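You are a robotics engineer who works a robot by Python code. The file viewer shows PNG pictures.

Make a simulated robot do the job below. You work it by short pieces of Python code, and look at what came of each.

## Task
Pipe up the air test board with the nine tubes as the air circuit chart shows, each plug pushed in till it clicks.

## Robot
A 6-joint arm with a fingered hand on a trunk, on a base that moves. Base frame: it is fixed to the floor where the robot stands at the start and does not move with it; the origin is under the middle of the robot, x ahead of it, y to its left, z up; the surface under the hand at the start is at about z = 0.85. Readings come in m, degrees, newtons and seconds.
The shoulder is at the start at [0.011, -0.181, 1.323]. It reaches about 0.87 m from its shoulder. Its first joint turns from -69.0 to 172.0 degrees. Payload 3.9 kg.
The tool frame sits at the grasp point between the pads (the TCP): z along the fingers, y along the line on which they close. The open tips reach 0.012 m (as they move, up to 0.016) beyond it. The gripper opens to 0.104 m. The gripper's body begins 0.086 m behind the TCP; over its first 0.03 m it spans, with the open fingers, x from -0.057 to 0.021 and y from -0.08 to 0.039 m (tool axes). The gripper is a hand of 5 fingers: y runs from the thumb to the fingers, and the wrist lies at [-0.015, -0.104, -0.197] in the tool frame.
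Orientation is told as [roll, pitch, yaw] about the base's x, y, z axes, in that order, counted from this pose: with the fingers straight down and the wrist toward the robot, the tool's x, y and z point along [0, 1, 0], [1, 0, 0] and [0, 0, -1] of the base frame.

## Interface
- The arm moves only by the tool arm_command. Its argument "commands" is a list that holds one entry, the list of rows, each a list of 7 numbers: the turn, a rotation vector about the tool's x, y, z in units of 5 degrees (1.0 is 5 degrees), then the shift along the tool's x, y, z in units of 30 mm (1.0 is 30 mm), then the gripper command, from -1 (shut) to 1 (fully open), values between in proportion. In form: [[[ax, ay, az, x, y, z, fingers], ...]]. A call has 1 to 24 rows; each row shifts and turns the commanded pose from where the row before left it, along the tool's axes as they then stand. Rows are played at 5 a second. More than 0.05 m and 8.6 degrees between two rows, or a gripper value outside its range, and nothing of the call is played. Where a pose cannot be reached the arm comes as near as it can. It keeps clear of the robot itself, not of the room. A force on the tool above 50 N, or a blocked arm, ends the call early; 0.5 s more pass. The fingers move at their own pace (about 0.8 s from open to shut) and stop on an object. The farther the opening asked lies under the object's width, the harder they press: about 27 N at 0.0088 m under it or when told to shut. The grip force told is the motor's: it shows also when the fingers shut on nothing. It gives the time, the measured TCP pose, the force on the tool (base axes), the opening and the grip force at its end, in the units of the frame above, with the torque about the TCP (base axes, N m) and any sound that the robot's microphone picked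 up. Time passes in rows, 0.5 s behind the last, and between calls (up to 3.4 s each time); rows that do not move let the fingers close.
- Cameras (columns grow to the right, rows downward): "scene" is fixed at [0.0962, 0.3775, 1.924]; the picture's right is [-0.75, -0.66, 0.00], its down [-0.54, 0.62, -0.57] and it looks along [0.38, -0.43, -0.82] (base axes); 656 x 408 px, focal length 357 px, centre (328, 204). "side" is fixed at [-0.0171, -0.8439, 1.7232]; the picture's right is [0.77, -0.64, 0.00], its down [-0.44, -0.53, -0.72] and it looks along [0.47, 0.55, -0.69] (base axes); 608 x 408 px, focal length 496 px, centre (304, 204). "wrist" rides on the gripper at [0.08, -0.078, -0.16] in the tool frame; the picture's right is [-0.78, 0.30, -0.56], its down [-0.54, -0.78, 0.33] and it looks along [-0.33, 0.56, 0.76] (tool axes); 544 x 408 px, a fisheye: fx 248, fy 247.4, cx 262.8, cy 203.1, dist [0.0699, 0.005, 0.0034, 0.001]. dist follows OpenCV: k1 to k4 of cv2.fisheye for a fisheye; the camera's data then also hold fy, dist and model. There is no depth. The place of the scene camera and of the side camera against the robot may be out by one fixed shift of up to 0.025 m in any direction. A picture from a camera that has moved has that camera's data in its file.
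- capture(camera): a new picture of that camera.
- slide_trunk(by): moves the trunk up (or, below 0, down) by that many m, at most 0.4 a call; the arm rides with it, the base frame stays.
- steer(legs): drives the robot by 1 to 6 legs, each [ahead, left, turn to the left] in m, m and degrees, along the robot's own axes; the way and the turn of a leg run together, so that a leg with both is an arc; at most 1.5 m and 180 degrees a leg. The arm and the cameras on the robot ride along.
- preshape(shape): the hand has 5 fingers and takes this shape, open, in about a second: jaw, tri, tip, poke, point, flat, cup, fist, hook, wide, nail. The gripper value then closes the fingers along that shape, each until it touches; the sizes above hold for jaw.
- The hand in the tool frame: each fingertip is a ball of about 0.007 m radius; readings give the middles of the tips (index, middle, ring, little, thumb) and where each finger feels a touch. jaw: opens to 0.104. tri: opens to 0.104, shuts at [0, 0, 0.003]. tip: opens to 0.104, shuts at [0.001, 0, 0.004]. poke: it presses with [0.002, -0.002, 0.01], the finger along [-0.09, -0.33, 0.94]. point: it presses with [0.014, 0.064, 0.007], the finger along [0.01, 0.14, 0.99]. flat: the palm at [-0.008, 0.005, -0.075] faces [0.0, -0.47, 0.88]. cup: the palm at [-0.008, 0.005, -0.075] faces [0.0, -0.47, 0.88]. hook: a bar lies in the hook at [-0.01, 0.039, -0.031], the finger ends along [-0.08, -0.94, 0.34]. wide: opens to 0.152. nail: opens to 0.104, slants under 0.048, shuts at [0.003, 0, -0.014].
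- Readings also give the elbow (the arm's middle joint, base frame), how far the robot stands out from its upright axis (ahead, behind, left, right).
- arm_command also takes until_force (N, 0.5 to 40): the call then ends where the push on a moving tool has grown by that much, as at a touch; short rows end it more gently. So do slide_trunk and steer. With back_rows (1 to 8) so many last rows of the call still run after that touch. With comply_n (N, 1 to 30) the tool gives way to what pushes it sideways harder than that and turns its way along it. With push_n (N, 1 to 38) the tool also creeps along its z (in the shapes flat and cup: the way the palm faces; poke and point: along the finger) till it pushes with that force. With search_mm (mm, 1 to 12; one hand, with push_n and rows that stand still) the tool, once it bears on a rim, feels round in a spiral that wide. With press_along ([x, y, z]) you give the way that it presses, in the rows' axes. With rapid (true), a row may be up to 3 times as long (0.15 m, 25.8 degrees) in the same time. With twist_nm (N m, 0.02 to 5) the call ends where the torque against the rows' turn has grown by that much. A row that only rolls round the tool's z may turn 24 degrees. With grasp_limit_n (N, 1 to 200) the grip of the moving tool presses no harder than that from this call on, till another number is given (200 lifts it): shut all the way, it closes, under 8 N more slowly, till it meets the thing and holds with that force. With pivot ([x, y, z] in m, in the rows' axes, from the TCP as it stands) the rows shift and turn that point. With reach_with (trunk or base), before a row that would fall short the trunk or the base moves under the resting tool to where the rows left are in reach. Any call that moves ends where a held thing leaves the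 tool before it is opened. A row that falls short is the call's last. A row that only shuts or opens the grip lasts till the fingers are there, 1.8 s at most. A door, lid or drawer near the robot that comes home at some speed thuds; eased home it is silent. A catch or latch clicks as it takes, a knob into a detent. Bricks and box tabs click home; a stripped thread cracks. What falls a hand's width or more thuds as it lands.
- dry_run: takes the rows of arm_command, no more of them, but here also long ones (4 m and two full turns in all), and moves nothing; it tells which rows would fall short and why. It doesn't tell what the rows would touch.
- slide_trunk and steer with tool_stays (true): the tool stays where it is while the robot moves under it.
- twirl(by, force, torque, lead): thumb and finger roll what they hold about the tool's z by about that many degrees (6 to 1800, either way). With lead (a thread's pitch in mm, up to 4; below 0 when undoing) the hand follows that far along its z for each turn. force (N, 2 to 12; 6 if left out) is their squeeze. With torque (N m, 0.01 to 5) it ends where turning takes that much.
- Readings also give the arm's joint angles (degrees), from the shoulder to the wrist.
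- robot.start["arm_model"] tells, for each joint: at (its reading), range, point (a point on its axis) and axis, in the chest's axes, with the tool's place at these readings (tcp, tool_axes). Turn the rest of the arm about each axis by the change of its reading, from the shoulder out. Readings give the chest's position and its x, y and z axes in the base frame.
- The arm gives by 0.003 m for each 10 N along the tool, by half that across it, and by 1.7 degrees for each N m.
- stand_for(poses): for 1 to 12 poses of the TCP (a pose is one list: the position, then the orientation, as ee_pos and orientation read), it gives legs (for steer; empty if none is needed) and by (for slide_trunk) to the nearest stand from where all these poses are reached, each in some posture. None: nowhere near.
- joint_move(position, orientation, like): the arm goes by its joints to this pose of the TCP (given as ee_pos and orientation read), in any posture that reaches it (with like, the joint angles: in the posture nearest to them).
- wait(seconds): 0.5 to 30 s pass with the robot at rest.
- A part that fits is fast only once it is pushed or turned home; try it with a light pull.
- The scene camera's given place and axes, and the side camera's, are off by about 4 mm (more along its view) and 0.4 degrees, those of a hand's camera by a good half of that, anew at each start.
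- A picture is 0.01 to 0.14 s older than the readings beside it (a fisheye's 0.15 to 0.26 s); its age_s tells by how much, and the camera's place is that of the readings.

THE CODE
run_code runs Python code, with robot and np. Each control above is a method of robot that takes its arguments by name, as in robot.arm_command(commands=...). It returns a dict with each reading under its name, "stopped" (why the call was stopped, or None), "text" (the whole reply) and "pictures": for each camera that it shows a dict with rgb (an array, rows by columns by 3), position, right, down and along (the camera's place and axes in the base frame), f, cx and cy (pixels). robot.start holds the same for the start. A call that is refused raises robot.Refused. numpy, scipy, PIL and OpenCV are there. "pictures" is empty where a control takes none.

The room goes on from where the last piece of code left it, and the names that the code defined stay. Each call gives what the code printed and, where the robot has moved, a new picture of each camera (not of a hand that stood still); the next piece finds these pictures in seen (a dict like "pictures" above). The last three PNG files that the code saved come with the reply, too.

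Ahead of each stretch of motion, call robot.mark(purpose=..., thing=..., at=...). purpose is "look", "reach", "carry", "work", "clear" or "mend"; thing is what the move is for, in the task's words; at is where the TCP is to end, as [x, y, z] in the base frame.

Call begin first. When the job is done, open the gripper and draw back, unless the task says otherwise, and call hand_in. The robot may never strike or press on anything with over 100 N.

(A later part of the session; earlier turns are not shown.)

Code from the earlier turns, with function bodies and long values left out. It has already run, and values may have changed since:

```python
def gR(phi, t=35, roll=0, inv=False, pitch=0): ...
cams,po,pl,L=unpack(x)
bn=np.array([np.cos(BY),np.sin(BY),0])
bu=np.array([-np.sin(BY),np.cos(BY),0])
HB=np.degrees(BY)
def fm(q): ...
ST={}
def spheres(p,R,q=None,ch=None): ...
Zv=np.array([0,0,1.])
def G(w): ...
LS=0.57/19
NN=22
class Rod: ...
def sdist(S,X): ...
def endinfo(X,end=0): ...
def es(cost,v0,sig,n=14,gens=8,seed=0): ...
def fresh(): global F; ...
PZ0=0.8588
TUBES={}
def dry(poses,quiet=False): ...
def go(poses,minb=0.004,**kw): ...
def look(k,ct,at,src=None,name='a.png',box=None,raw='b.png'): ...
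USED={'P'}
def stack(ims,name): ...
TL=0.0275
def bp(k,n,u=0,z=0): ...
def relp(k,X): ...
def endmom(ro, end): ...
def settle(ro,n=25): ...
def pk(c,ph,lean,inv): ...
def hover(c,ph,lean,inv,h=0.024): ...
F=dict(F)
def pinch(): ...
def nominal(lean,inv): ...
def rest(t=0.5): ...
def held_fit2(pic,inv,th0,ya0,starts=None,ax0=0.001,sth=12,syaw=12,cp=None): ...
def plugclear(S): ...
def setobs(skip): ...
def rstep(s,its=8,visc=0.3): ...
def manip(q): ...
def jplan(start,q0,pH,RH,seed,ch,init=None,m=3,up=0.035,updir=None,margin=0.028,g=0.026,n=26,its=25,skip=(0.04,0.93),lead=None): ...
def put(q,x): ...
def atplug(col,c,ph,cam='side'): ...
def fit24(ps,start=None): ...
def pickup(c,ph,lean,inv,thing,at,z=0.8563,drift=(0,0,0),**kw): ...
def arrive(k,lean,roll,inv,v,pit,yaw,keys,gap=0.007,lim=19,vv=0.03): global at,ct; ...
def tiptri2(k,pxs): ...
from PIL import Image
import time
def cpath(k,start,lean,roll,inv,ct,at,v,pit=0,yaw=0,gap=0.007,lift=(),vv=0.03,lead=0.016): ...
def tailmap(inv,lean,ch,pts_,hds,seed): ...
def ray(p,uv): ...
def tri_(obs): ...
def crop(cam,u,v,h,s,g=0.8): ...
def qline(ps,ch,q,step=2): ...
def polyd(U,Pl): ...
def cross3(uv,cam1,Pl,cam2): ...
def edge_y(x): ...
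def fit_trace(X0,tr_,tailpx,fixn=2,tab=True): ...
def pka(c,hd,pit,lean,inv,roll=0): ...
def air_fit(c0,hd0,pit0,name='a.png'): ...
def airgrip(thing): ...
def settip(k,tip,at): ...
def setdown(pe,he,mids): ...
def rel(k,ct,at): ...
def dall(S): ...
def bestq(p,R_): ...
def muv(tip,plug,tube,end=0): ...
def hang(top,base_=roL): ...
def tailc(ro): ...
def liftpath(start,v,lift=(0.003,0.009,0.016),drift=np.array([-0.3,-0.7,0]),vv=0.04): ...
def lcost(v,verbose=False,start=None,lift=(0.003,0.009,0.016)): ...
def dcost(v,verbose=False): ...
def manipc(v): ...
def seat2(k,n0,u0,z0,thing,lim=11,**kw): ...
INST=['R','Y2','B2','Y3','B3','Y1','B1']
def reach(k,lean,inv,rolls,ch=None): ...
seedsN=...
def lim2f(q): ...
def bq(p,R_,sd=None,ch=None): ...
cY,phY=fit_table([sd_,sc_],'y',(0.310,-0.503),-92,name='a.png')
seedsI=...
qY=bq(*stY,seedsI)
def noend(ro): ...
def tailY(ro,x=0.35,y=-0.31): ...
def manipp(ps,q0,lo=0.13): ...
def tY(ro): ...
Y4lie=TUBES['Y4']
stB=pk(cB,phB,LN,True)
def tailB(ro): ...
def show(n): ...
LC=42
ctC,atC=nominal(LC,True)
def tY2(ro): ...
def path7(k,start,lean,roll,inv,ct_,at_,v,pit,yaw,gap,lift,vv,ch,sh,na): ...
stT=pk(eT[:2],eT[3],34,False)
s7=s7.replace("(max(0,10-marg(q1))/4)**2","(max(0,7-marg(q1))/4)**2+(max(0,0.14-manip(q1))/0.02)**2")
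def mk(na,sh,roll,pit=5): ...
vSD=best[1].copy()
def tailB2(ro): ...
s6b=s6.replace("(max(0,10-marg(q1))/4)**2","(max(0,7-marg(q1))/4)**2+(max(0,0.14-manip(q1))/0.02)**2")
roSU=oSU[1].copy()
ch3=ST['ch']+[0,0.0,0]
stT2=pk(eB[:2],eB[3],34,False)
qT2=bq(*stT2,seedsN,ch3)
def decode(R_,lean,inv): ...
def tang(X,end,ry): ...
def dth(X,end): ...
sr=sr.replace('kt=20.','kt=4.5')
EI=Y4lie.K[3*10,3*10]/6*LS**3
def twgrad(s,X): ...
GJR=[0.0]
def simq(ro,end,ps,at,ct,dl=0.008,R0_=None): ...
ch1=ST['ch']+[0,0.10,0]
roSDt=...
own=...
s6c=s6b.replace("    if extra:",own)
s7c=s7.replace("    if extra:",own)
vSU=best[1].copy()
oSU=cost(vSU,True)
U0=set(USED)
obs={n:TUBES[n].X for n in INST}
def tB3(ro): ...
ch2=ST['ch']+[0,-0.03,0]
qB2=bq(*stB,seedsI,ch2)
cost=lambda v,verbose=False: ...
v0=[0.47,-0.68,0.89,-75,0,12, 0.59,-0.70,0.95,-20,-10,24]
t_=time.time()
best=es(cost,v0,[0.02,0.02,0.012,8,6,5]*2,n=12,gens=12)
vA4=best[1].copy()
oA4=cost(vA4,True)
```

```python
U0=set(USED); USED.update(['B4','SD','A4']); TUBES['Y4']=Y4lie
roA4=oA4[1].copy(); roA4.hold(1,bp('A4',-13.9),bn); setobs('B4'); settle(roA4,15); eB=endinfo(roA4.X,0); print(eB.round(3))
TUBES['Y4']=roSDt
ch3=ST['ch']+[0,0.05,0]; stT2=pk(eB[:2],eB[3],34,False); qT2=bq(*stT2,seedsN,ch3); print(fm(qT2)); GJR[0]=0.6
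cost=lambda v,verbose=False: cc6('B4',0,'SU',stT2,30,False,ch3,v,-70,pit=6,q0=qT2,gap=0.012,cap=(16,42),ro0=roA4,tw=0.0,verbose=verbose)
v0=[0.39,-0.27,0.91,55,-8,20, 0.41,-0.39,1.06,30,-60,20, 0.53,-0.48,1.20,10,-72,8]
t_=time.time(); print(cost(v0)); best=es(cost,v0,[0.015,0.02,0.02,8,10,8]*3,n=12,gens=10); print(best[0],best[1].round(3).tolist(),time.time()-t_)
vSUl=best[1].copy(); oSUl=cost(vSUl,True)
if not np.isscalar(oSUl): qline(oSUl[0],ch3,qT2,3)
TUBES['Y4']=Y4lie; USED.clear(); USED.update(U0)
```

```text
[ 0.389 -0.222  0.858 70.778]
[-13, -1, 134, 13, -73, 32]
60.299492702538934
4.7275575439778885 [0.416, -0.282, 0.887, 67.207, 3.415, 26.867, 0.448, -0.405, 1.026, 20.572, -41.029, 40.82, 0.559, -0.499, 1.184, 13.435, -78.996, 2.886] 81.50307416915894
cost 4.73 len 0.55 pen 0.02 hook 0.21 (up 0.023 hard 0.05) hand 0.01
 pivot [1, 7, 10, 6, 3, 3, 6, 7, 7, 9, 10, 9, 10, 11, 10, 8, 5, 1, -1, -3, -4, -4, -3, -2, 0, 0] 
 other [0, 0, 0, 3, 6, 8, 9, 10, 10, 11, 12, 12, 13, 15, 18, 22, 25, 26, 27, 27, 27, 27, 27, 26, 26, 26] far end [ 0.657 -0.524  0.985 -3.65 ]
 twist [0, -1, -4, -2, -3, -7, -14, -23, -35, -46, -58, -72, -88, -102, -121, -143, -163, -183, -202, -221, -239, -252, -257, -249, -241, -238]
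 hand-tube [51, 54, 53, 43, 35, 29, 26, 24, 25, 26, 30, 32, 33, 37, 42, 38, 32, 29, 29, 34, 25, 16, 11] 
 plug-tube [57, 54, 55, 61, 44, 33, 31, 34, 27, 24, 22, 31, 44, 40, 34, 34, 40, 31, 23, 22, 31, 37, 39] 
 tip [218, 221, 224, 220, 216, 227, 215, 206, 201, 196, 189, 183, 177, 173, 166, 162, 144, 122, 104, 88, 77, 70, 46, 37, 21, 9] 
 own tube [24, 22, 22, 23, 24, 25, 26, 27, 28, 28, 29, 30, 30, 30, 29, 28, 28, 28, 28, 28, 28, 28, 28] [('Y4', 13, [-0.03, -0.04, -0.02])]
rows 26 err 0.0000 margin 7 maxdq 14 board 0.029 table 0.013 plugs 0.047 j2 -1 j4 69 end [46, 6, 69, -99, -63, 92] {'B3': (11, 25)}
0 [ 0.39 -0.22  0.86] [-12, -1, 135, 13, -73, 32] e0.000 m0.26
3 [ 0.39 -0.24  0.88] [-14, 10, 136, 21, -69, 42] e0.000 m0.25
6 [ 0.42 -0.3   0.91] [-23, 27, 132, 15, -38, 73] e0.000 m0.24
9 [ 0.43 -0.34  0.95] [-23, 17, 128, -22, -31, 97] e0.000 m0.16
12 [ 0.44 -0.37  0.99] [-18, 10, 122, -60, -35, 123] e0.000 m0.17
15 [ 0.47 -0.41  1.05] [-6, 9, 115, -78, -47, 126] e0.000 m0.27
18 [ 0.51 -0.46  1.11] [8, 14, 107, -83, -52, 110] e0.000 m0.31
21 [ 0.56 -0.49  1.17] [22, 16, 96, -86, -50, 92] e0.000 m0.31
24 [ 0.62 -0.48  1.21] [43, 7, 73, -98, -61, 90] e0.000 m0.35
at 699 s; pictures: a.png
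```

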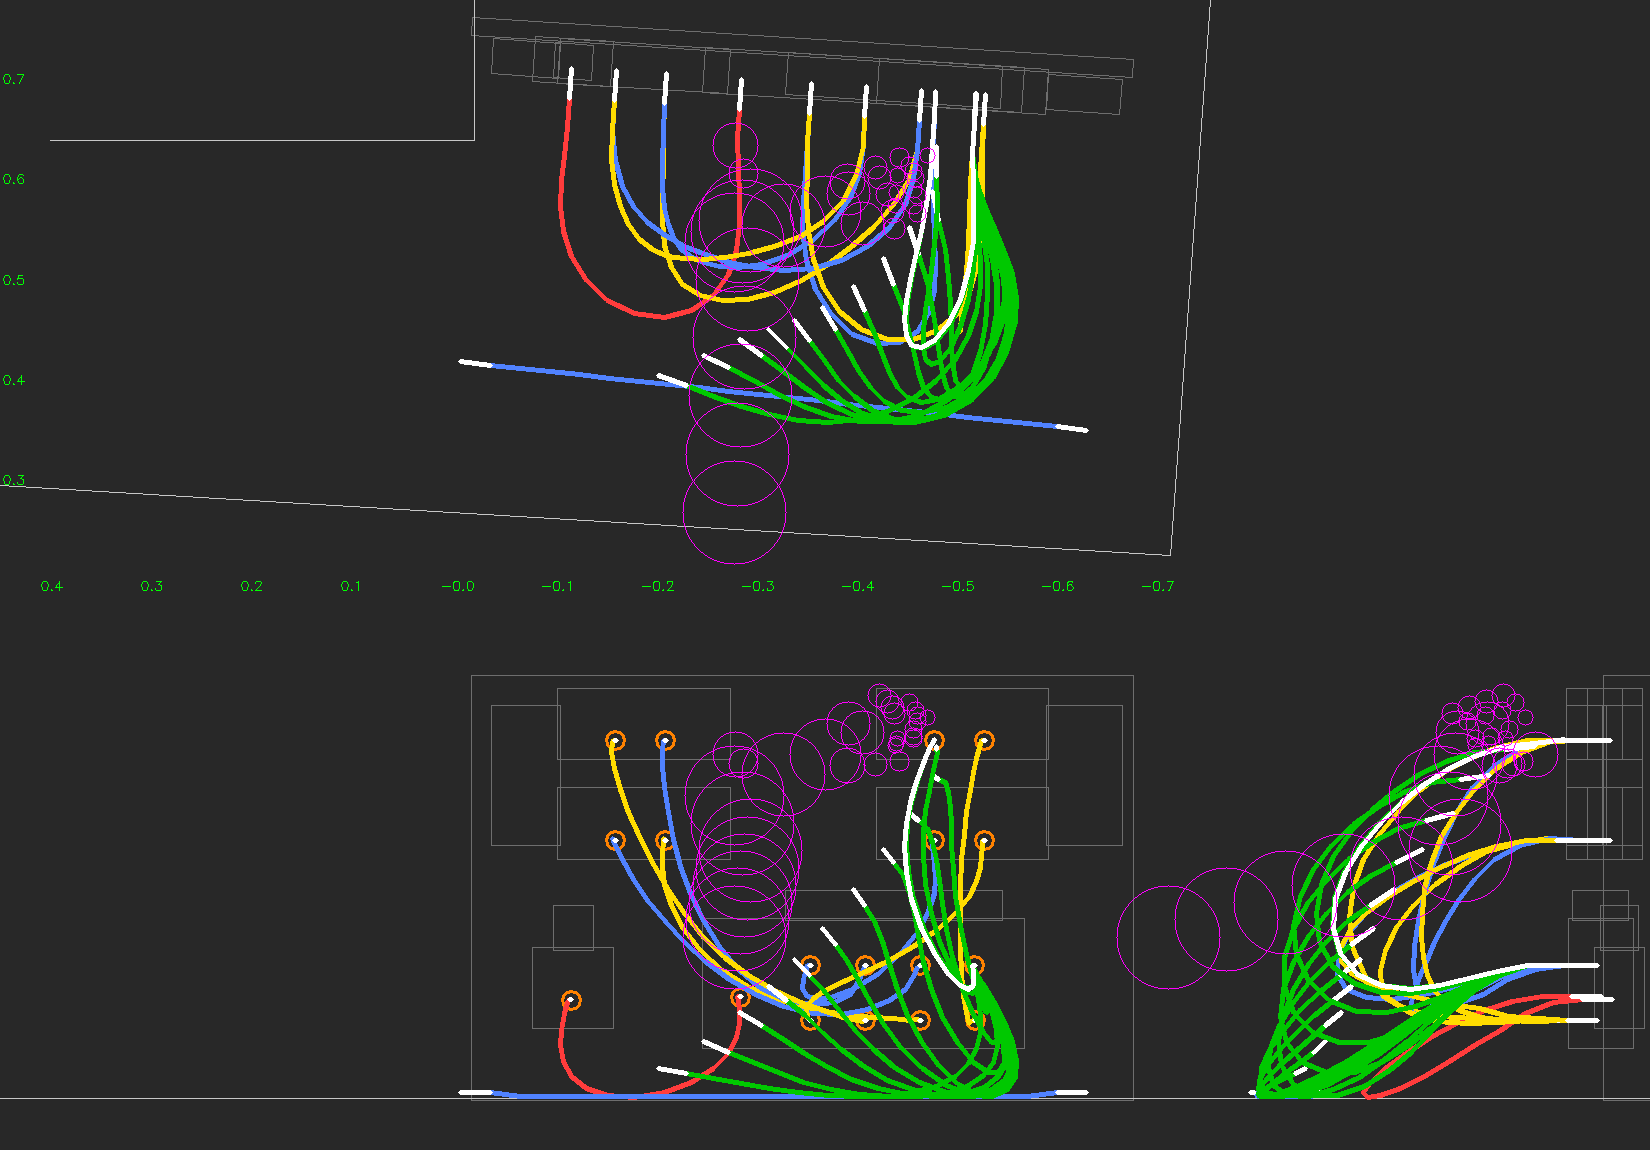

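```python
GJR[0]=0.6; print(sorted(USED),len(USED), TUBES['Y4'] is Y4lie)
pH,RH=hover(cY,phY,47,True,h=0.026)
psT=fit24(jplan((ST['p'],ST['R']),ST['q'],pH,RH,qY,ST['ch'],m=3,init=[0.50,-0.42,1.17, 0.38,-0.45,1.10, 0.32,-0.49,0.97],margin=0.025,lead=-bn*0.02+bu*0.015+Zv*0.005))
print(len(psT),dry(psT,True))
```

```text
['A1', 'A2', 'A3', 'B1', 'B2', 'B3', 'FD', 'FU', 'LI', 'LO', 'P', 'RI', 'RO', 'S'] 14 True
cost 4.51 len 0.42 min manip 0.246
rows 17 err 0.0000 margin 8 maxdq 14 board 0.065 table 0.036 plugs 0.054 j2 -8 j4 87 end [-20, 8, 132, -35, -72, -11] {}
0 [ 0.605 -0.444  1.115] [49, -8, 87, -39, -97, -136] {'B3': 31}
2 [ 0.573 -0.449  1.107] [47, -7, 94, -37, -102, -123] {}
4 [ 0.541 -0.454  1.095] [44, -6, 102, -34, -105, -110] {'B1': 39}
6 [ 0.502 -0.457  1.081] [38, -5, 112, -32, -106, -97] {'B1': 38}
8 [ 0.455 -0.46   1.064] [30, -5, 123, -32, -106, -84] {'B1': 31}
10 [ 0.407 -0.467  1.039] [22, -3, 132, -32, -105, -69] {'B1': 24, 'Y1': 28}
12 [ 0.368 -0.481  0.998] [11, 1, 135, -32, -102, -49] {'B1': 28, 'Y1': 31}
14 [ 0.325 -0.5    0.932] [-10, 7, 136, -33, -84, -22] {}
16 [ 0.311 -0.501  0.888] [-20, 8, 132, -35, -72, -11] {}
17 True
at 699 s; pictures: scene, wrist, side
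```

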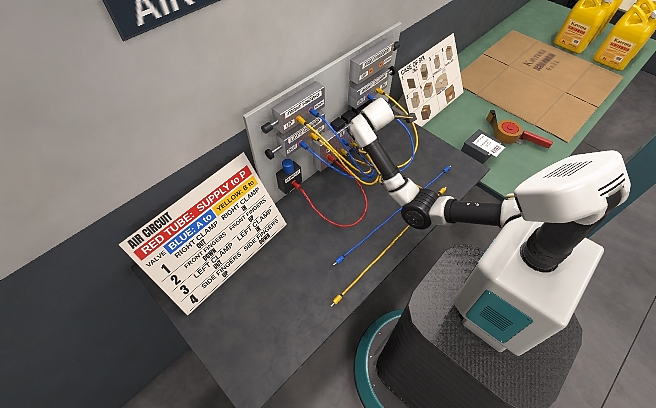

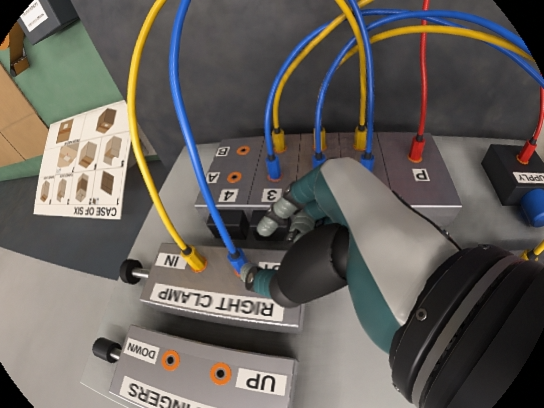

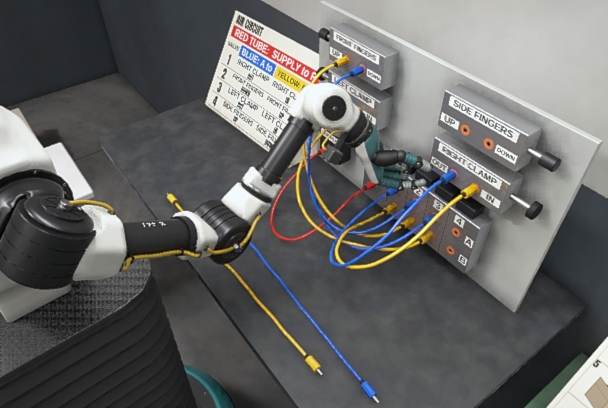

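```python
robot.mark(purpose='reach',thing='yellow tube plug for valve 4 B',at=pH.tolist())
r=go(psT)
if r and not r['stopped']:
    cW,phW,X=atplug('y',cY,phY,'side'); print(cW,phW,X,cY,phY)
```

```text
rows 17 ikerr 0.0000 limit margin 8 maxdq 14 board 0.065 table 0.036 min j4 87 min|j6| 72 end [-20, 8, 132, -35, -72, -11]
t 703.4 p [0.3082, -0.5005, 0.8864] o [-47.0, 0.0, -1.4] F [0.5, 0.0, -0.4] w 0.0268 0.1 q [-20, 6, 132, -36, -72, -12] | joints allow a turn about the tool's z of: [20.0, -70.0] / stops so far: 1, the hardest at 84 N
   off goal mm [-2.4  0.3 -1.2] deg [0.  0.  0.1]
plug [ 0.3081 -0.4958  0.8588] heading -91.6 [-2.5  7.3 -0.1]
refined [ 0.308  -0.4963  0.8587] heading -91.5 [-0.1 -0.5  0.1 -0.5 -1.  -0.1] cost 0.21
tri [ 0.3108 -0.5023  0.8561] [0.2, 0.7]
[ 0.308  -0.4963  0.8587] -91.46202329683659 [ 0.3108 -0.5023  0.8561] [ 0.3106 -0.5031  0.8588] -91.51958397585159
at 704 s; pictures: scene, wrist, side, b.png, a.png
```

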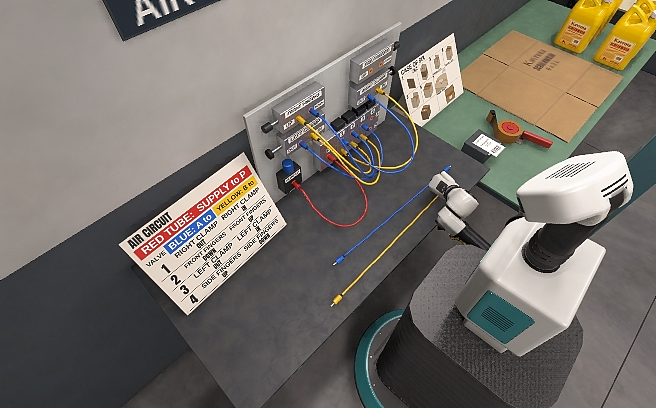

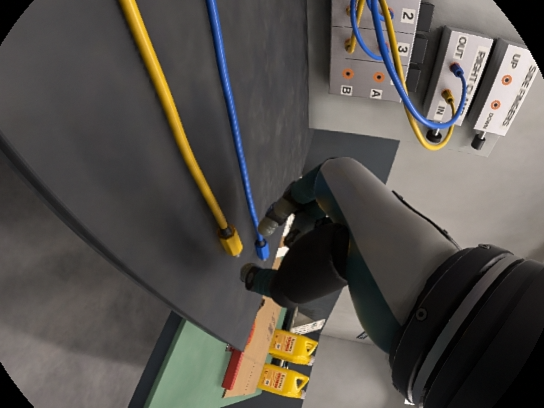

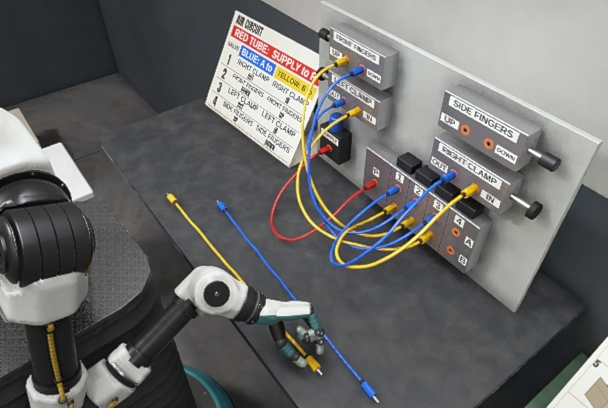

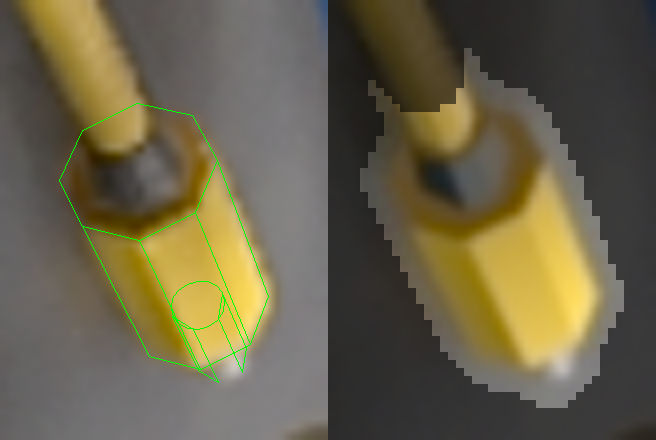

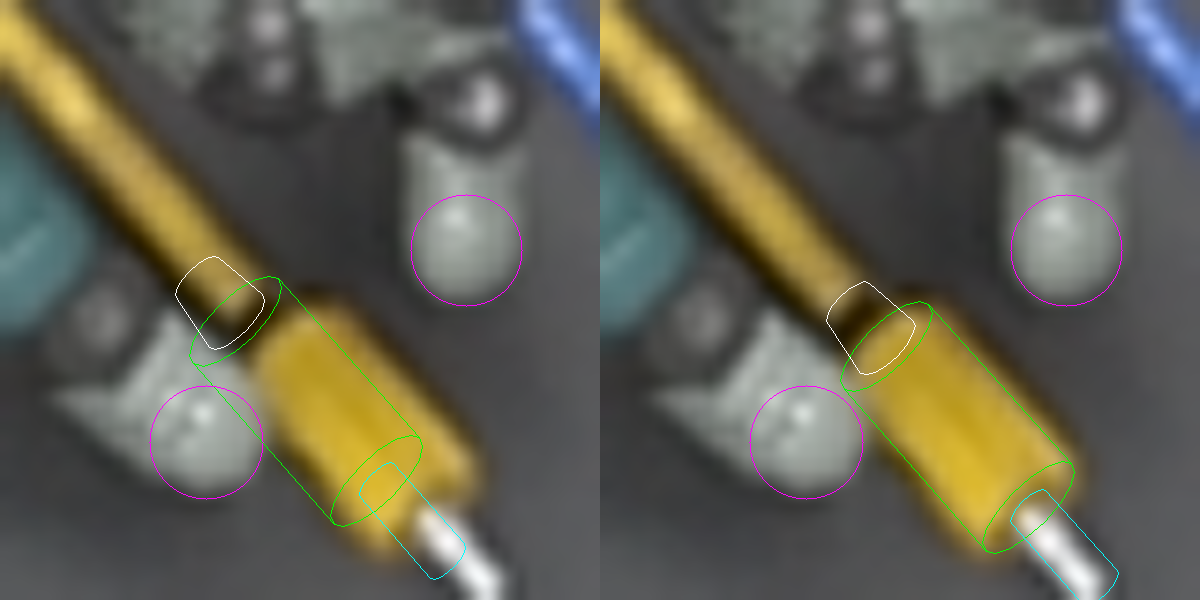

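```python
c3=np.array([0.3108,-0.5028,PZ0])
ok=pickup(c3,phY,47,True,'yellow tube plug for valve 4 B',bp('B4',-35),z=0.8558,drift=(0.3,-0.2,0)); print(ok)
rest(); fresh(); (ct,at),im=held_fit2(F['wrist'],True,43,0,cp=pinch()); stack([im],'b.png'); print(ct*1000,at,np.degrees(np.arcsin(at[2])))
```

```text
rows 7 ikerr 0.0000 limit margin 13 maxdq 2 board 0.321 table 0.007 min j4 127 min|j6| 67 end [-21, 7, 127, -38, -67, -7]
t 706.1 p [0.312, -0.5, 0.8606] o [-47.1, -0.3, -1.6] F [0.6, -0.9, 1.8] w 0.0176 9.0 q [-20, 6, 128, -38, -67, -8] | mean force: [0.72, 0.08, 2.37] / touch: [[0.0002, 0.0093, 0.0053], -, -, -, [0.0, -0.0057, 0.0017]] / joints allow a turn about the tool's z of: [20.0, -70.0] / stops so far: 1, the hardest at 84 N
   off goal mm [ 1.6 -0.4  2. ] deg [-0.1 -0.3 -0.1]
tips [0.0008, 0.013, 0.0035] [0.0007, -0.011, 0.0016]
t 706.1 w 17.6 g 9.0 tips 24.0 [ 0.8 13.   3.5] [  0.7 -11.    1.6] [[0.0002, 0.0093, 0.0053], -, -, -, [0.0, -0.0057, 0.0017]]
t 707.5 p [0.3192, -0.5041, 0.8768] o [-47.0, -0.1, -1.6] F [0.4, 0.4, -1.0] w 0.016 4.4 q [-18, 7, 129, -36, -70, -10] | touch: [[-0.0004, 0.0091, 0.0028], -, -, -, [-0.0003, -0.0066, 0.0032]] / joints allow a turn about the tool's z of: [20.0, -70.0] / stops so far: 1, the hardest at 84 N
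   off goal mm [ 3.3 -1.5  0.2] deg [0.1 0.2 0. ]
t 707.5 w 16.0 g 4.4 tips 26.2 [ 1.  14.5  4.5] [  0.7 -11.7   1.6] [[-0.0004, 0.0091, 0.0028], -, -, -, [-0.0003, -0.0066, 0.0032]]
True
held [ 0.3  1.9  4.5 42.8 -1.  42.1] cost 0.219 [(1.0, 42.8, -0.9), (1.01, 42.9, -0.8), (1.01, 42.7, -1.3), (1.31, 43.1, 3.3)]
[0.3299 1.9456 4.5311] [-0.7336 -0.017   0.6793] 42.79150700751492
at 708 s; pictures: scene, wrist, side, b.png
```

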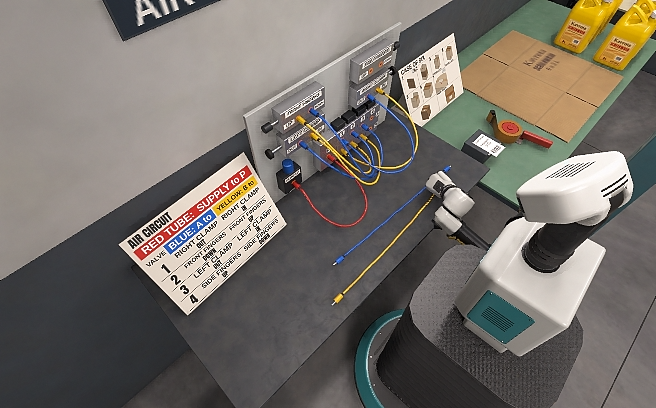

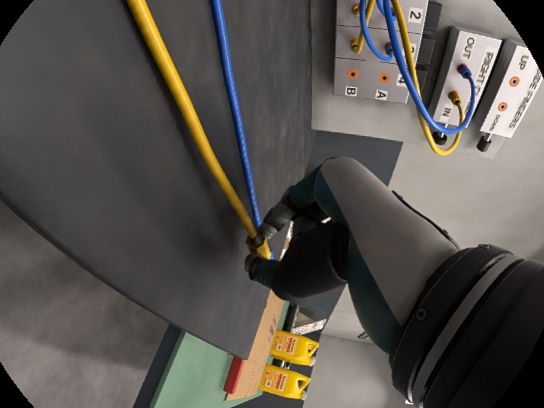

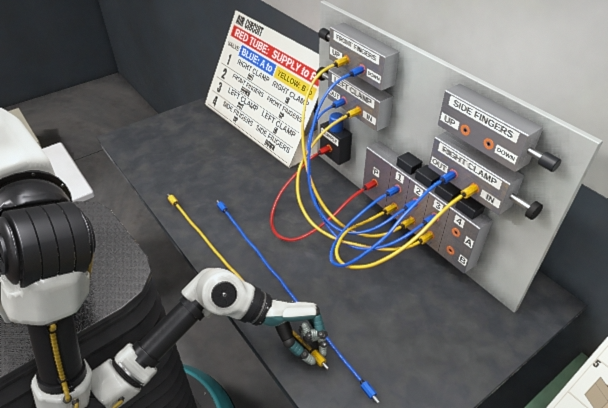

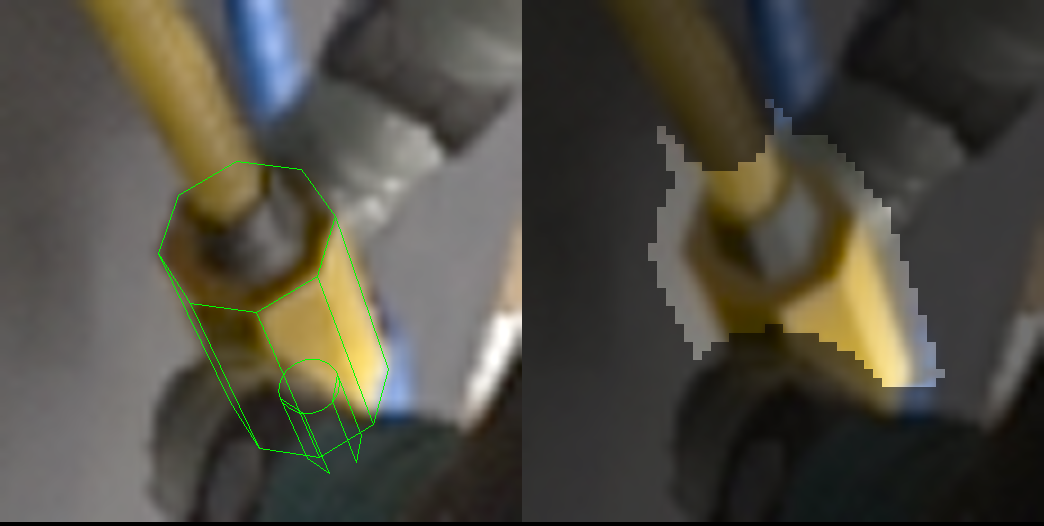

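```python
LC=42; RB4=9; PB4=16; ctC,atC=nominal(LC,True); st0=(ST['p'].copy(),ST['R'].copy()); q0_=ST['q'].copy()
def overblue(ps): return sum((max(0,0.018-sdist(spheres(p,R_),TUBES['B4'].X))/0.005)**2 for p,R_,g in ps)
def cost(v,verbose=False):
    c=cc6('Y4',1,'B4',st0,LC,True,ST['ch'],v,RB4,pit=PB4,q0=q0_,gap=0.013,cap=(16,40),far=tY2,lift=(),verbose=verbose)
    return c if verbose or c>79 else c+overblue(cpath('B4',st0,LC,RB4,True,ctC,atC,v,PB4,0,0.013))
v0=[0.44,-0.60,0.895,-73,0,9, 0.594,-0.684,0.905,-14,-15,17]
t_=time.time(); print(cost(v0)); best=es(cost,v0,[0.02,0.02,0.008,8,6,4]*2,n=12,gens=13); print(best[0],best[1].round(3).tolist(),time.time()-t_)
vB4=best[1].copy(); oB4=cost(vB4,True); qline(oB4[0],ST['ch'],q0_,step=3); print(oB4[1].X[:4].round(3)); print(dry(fit24(oB4[0]),True))
```

```text
5.045875160697588
4.1193702809093 [0.489, -0.62, 0.898, -64.344, -7.036, 5.465, 0.603, -0.685, 0.885, -12.882, -20.446, 14.574] 54.92084860801697
cost 4.12 len 0.47 pen 0.01 hook 0.00 (up 0.000 hard 0.00) hand 0.00
 pivot [8, 9, 9, 10, 9, 9, 8, 7, 5, 2, -1, -3, -2, 5, 9, 10, 11, 11, 11] 
 other [2, 1, 0, -1, -3, -6, -8, -12, -15, -20, -23, -26, -28, -13, -1, 5, 10, 11, 8] far end [ 0.345 -0.154  0.858 88.402]
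 hand-tube [82, 69, 59, 50, 46, 44, 48, 43, 34, 34, 38, 47, 57, 63, 62, 57, 46, 30, 23] 
 plug-tube [155, 148, 146, 146, 150, 157, 168, 181, 189, 194, 197, 195, 185, 161, 131, 101, 72, 52, 44] 
 tip [303, 283, 263, 245, 229, 205, 183, 163, 148, 132, 114, 96, 81, 71, 46, 27, 23, 19, 10] 
 own tube [55, 55, 55, 54, 54, 53, 52, 50, 48, 45, 43, 41, 41, 46, 51, 54, 56, 57, 56] []
rows 19 err 0.0000 margin 16 maxdq 16 board 0.045 table 0.026 plugs 0.026 j2 12 j4 66 end [34, 40, 66, 96, -66, -128] {}
0 [ 0.33 -0.51  0.88] [-17, 12, 128, -31, -71, -9] e0.000 m0.29
3 [ 0.41 -0.56  0.89] [-10, 31, 120, -11, -67, -12] e0.000 m0.26
6 [ 0.48 -0.61  0.89] [-1, 41, 108, 10, -54, -30] e0.000 m0.29
9 [ 0.55 -0.65  0.89] [11, 45, 91, 39, -46, -70] e0.000 m0.33
12 [ 0.59 -0.65  0.89] [25, 45, 74, 70, -53, -115] e0.000 m0.27
15 [ 0.61 -0.57  0.91] [30, 44, 71, 89, -61, -126] e0.000 m0.25
18 [ 0.63 -0.52  0.92] [34, 40, 66, 96, -66, -128] e0.000 m0.24
[[ 0.346 -0.124  0.86 ]
 [ 0.345 -0.154  0.858]
 [ 0.344 -0.184  0.856]
 [ 0.343 -0.214  0.855]]
True
at 708 s; pictures: scene, wrist, side, a.png
```

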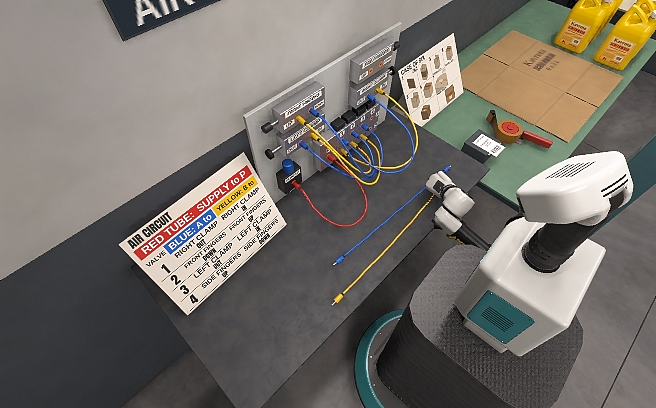

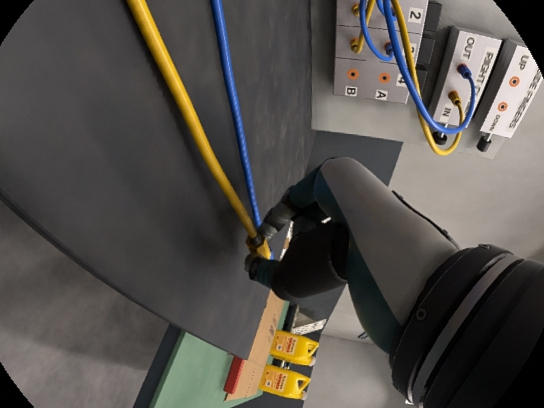

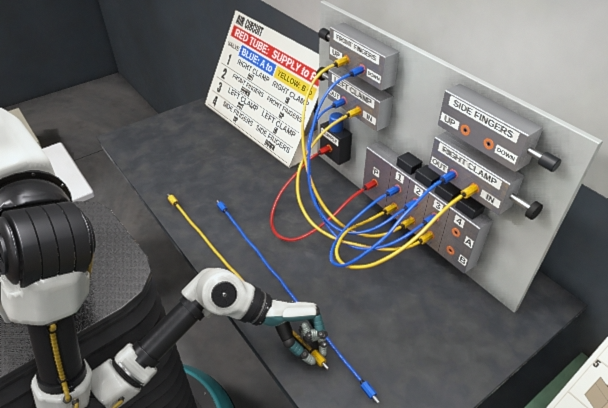

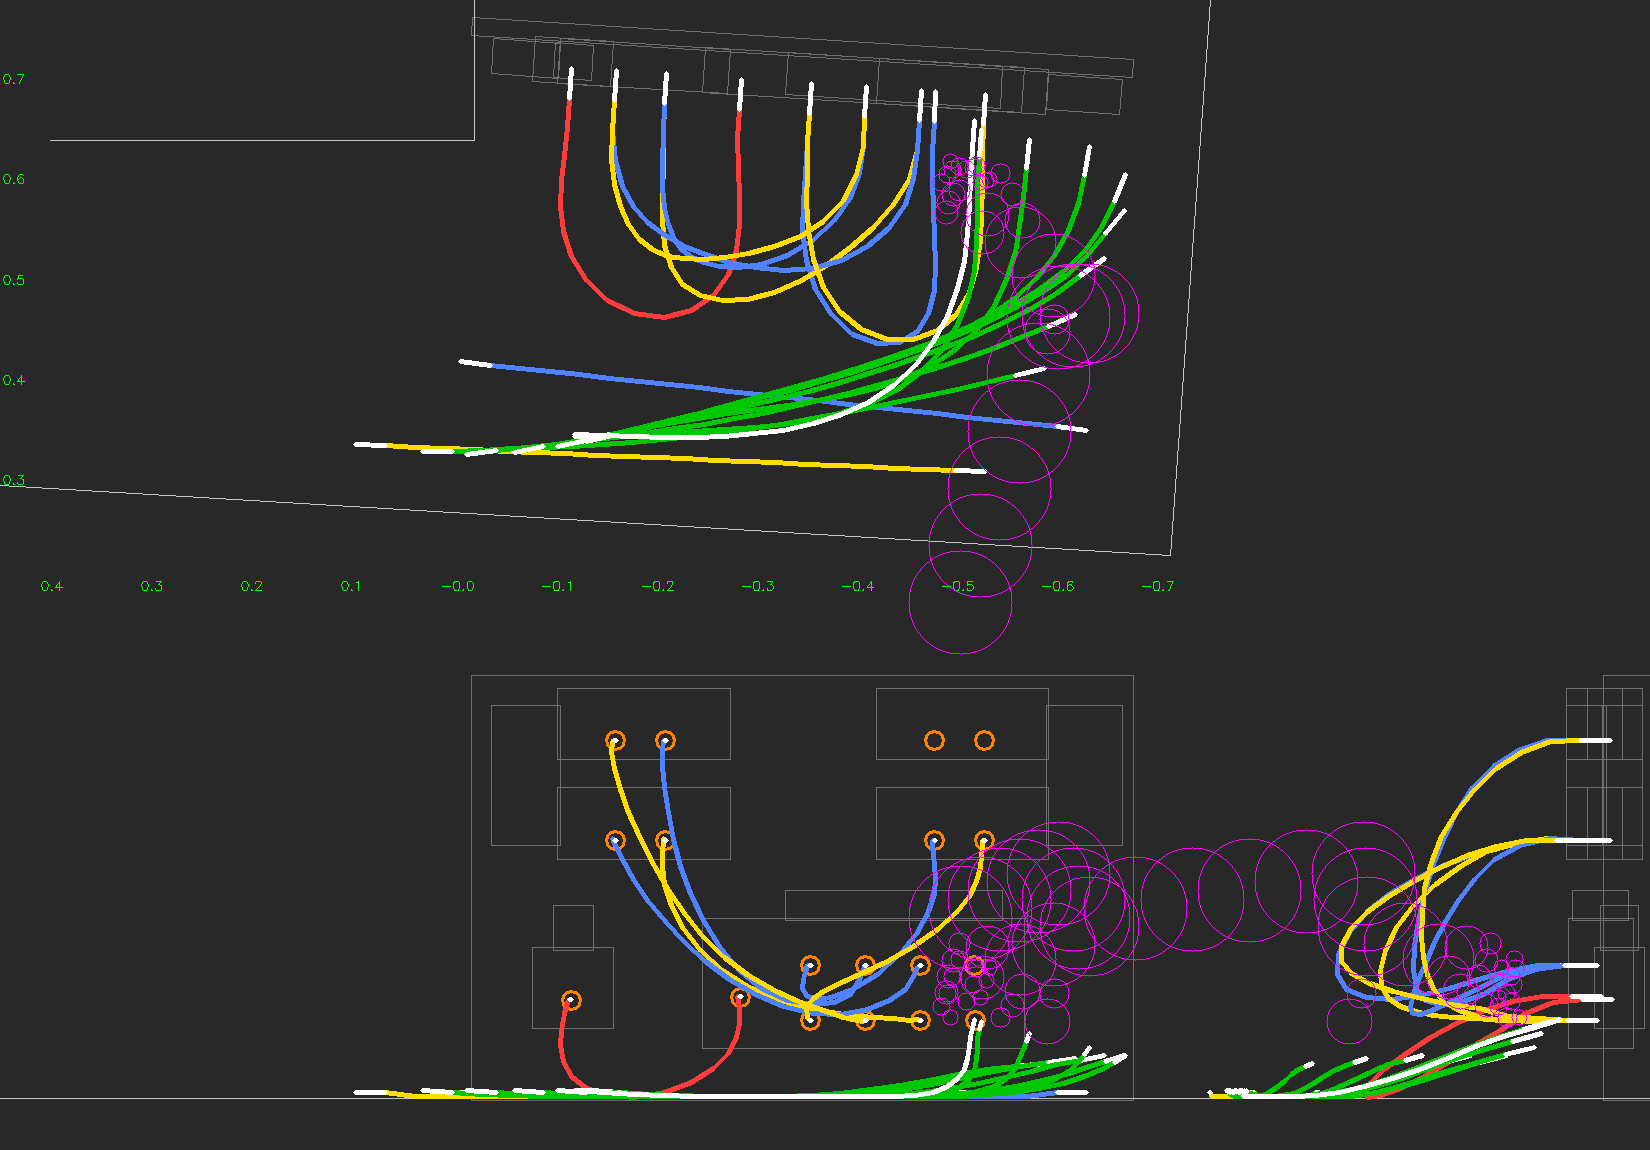

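```python
pf=oB4[0][-1][0]
robot.mark(purpose='carry',thing='yellow tube plug to valve 4 B',at=pf.tolist())
r=arrive('B4',LC,RB4,True,vB4,PB4,0,['B4','A4'],gap=0.013,lim=16)
```

```text
rows 19 ikerr 0.0000 limit margin 16 maxdq 16 board 0.045 table 0.026 min j4 66 min|j6| 46 end [34, 40, 66, 96, -66, -128]
t 713.2 p [0.6258, -0.5211, 0.923] o [-58.1, -8.5, 88.6] F [0.5, 0.3, 0.0] w 0.0122 7.7 q [32, 41, 70, 96, -65, -126] | touch: [[0.0001, 0.0076, 0.0038], -, -, -, [0.0006, -0.0061, 0.0037]] / joints allow a turn about the tool's z of: [70.0, -80.0] / stops so far: 1, the hardest at 84 N
   off goal mm [-3.2  0.1 -1.6] deg [-0.1  0.1 -0.2]
t 713.2 w 12.2 g 7.7 tips 25.4 [ 1.  13.5  4.5] [  0.6 -11.9   3. ] [[0.0001, 0.0076, 0.0038], -, -, -, [0.0006, -0.0061, 0.0037]]
t 713.8 w 12.4 g 7.1 tips 26.2 [ 1.  13.5  4.5] [ -1.2 -12.7   3.2] [[0.0011, 0.0083, 0.0032], -, -, -, [0.0006, -0.0061, 0.0029]]
hand [ 0.6267 -0.5207  0.9238] shift [0. 0. 0.] []
held [ 1.9  1.5  3.3 43.8  4.7 -0.8] cost 0.169 [(1.0, 43.6, 4.4), (1.0, 43.9, 5.1), (1.03, 44.0, 4.6), (1.03, 43.7, 4.8)]
tip (n,u,z) mm [-15.9   5.3  -2.3] pitch 14.9 yaw 5.0
at 714 s; pictures: scene, wrist, side, b.png, a.png
```

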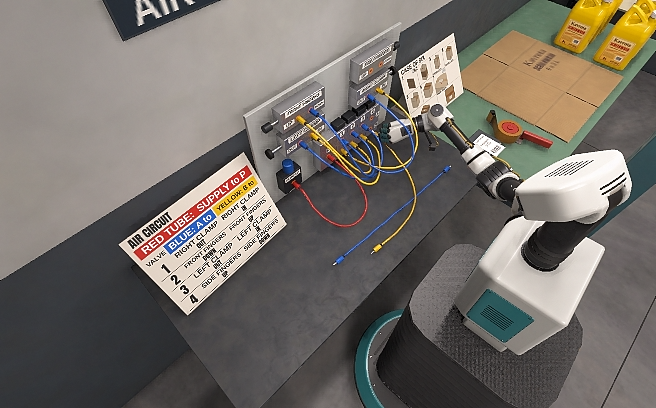

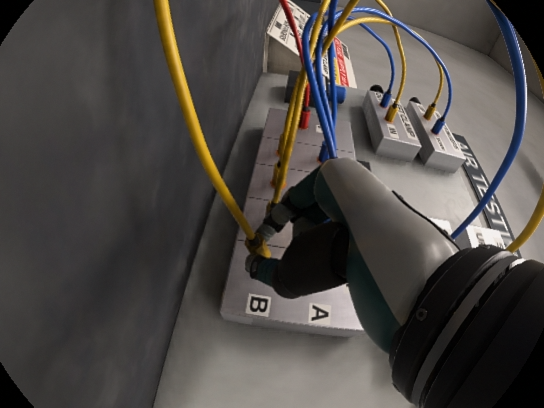

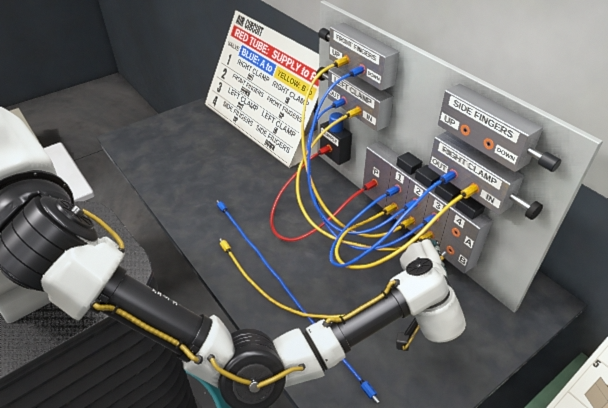

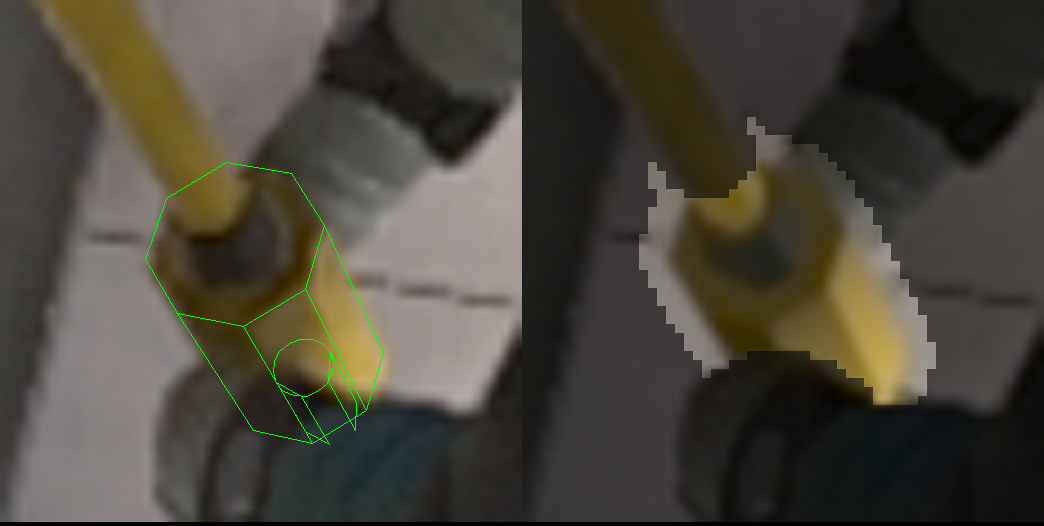

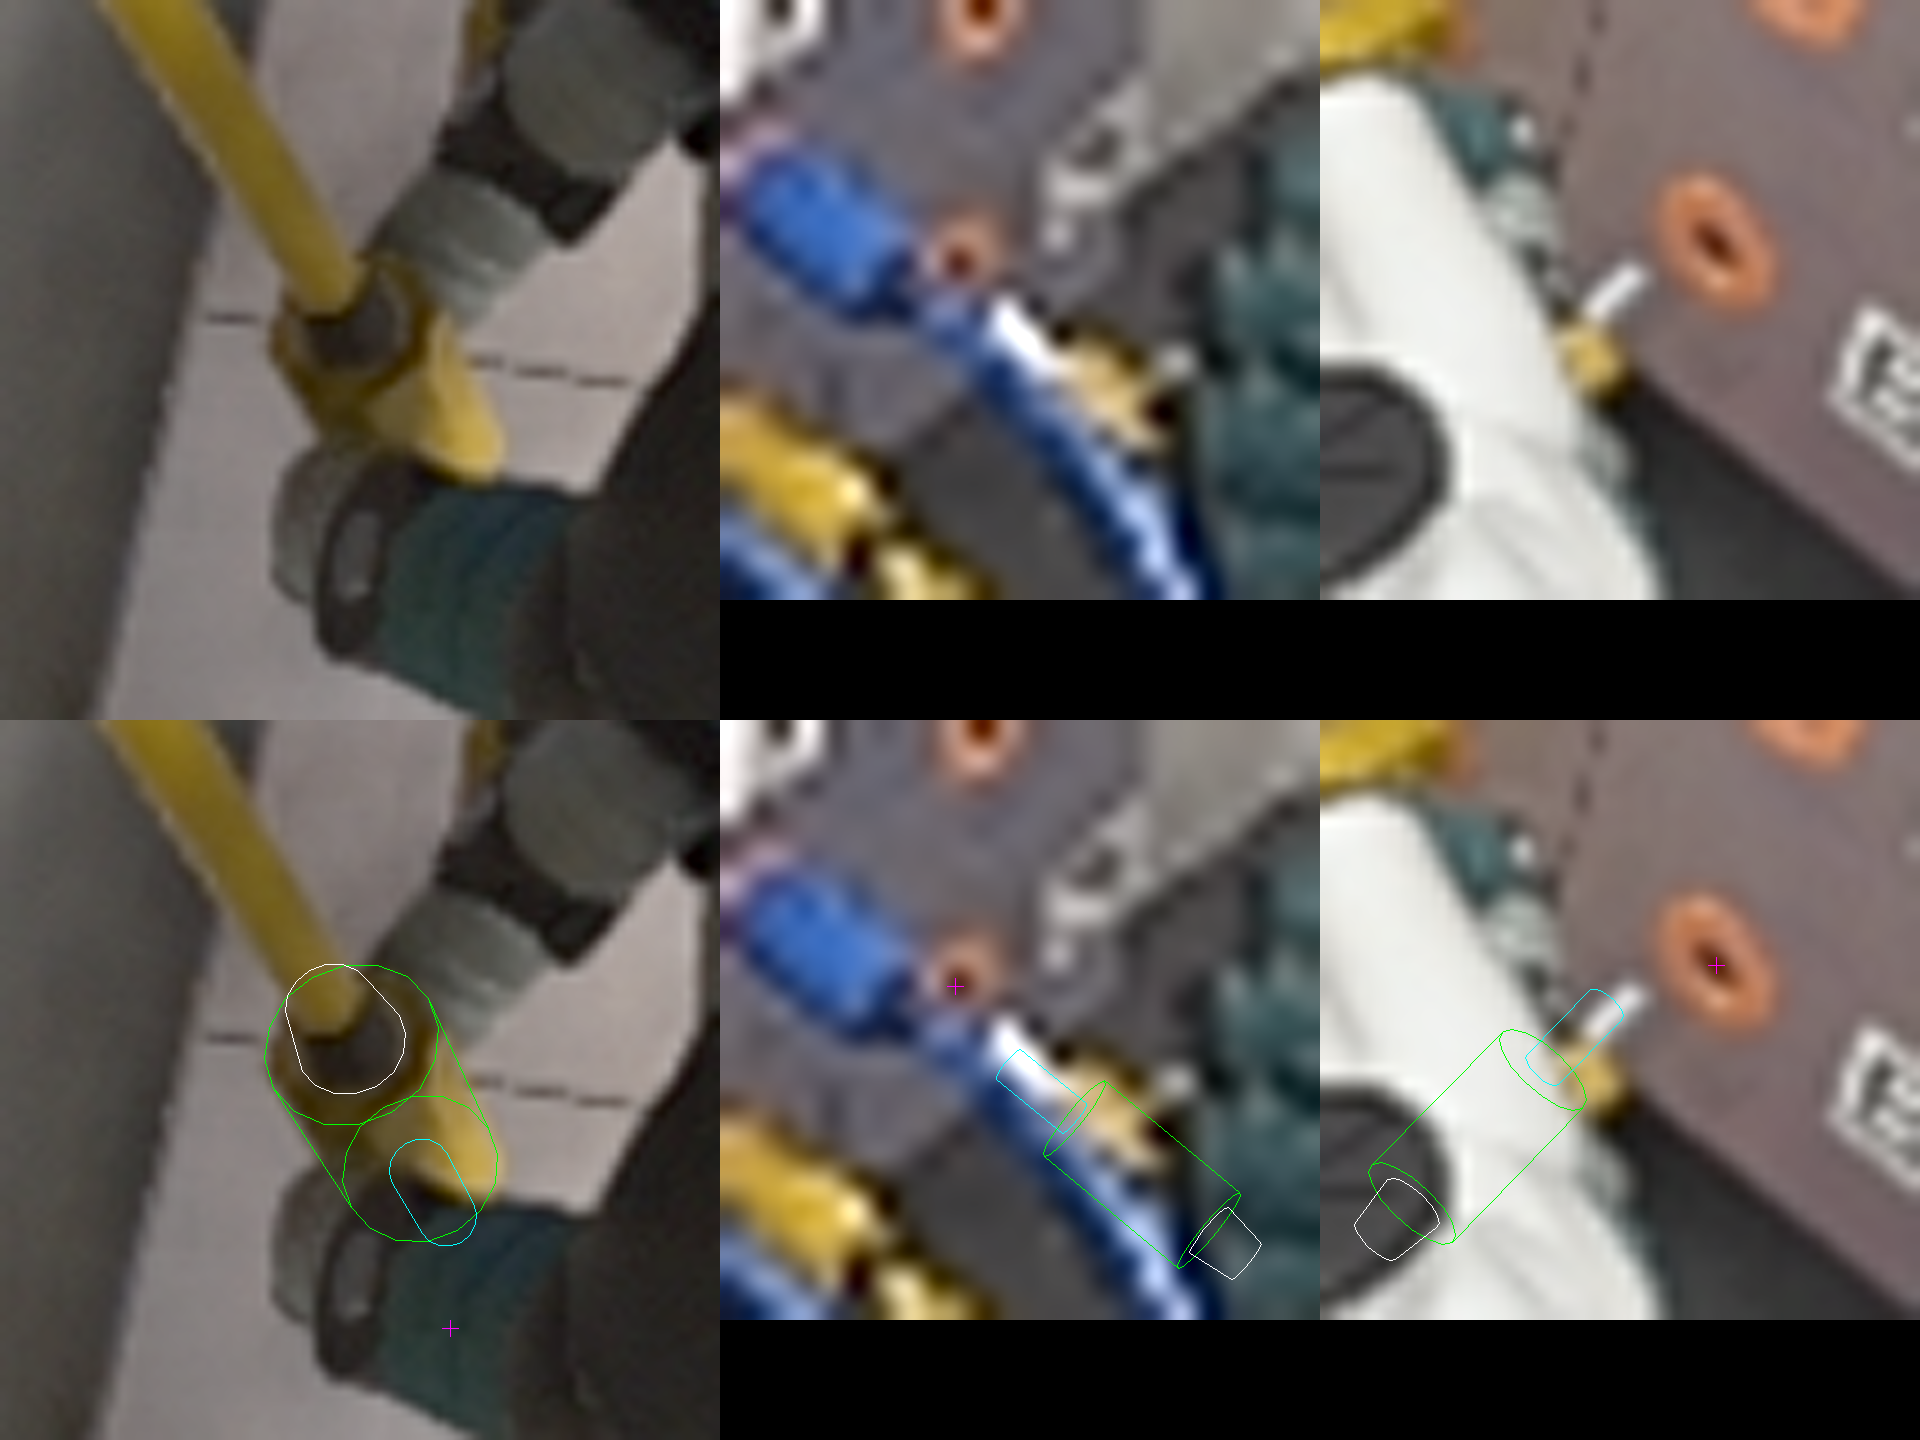

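```python
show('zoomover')
t1=tiptri2('B4',{'side':(1639,271),'scene':(992,309)})
ct0=ct.copy(); ct=settip('B4',t1,at); print((ct*1000).round(1),(ct0*1000).round(1),(pinch()*1000).round(1), relp('B4',ST['p']+ST['R']@pinch()))
look('B4',ct,at,F)
```

```text
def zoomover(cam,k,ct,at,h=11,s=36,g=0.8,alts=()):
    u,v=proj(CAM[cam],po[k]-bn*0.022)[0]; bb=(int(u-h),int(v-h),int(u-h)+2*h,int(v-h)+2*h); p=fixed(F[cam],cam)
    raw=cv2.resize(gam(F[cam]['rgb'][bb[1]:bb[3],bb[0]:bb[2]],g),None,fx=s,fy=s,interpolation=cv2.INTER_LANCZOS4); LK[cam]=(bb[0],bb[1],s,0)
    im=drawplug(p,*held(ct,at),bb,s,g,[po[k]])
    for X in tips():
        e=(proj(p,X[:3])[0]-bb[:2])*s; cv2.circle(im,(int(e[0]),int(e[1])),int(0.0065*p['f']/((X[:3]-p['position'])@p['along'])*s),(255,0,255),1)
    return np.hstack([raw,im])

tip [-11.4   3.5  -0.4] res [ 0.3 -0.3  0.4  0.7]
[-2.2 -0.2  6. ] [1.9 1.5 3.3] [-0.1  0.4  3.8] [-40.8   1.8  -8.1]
at 714 s; pictures: a.png
```

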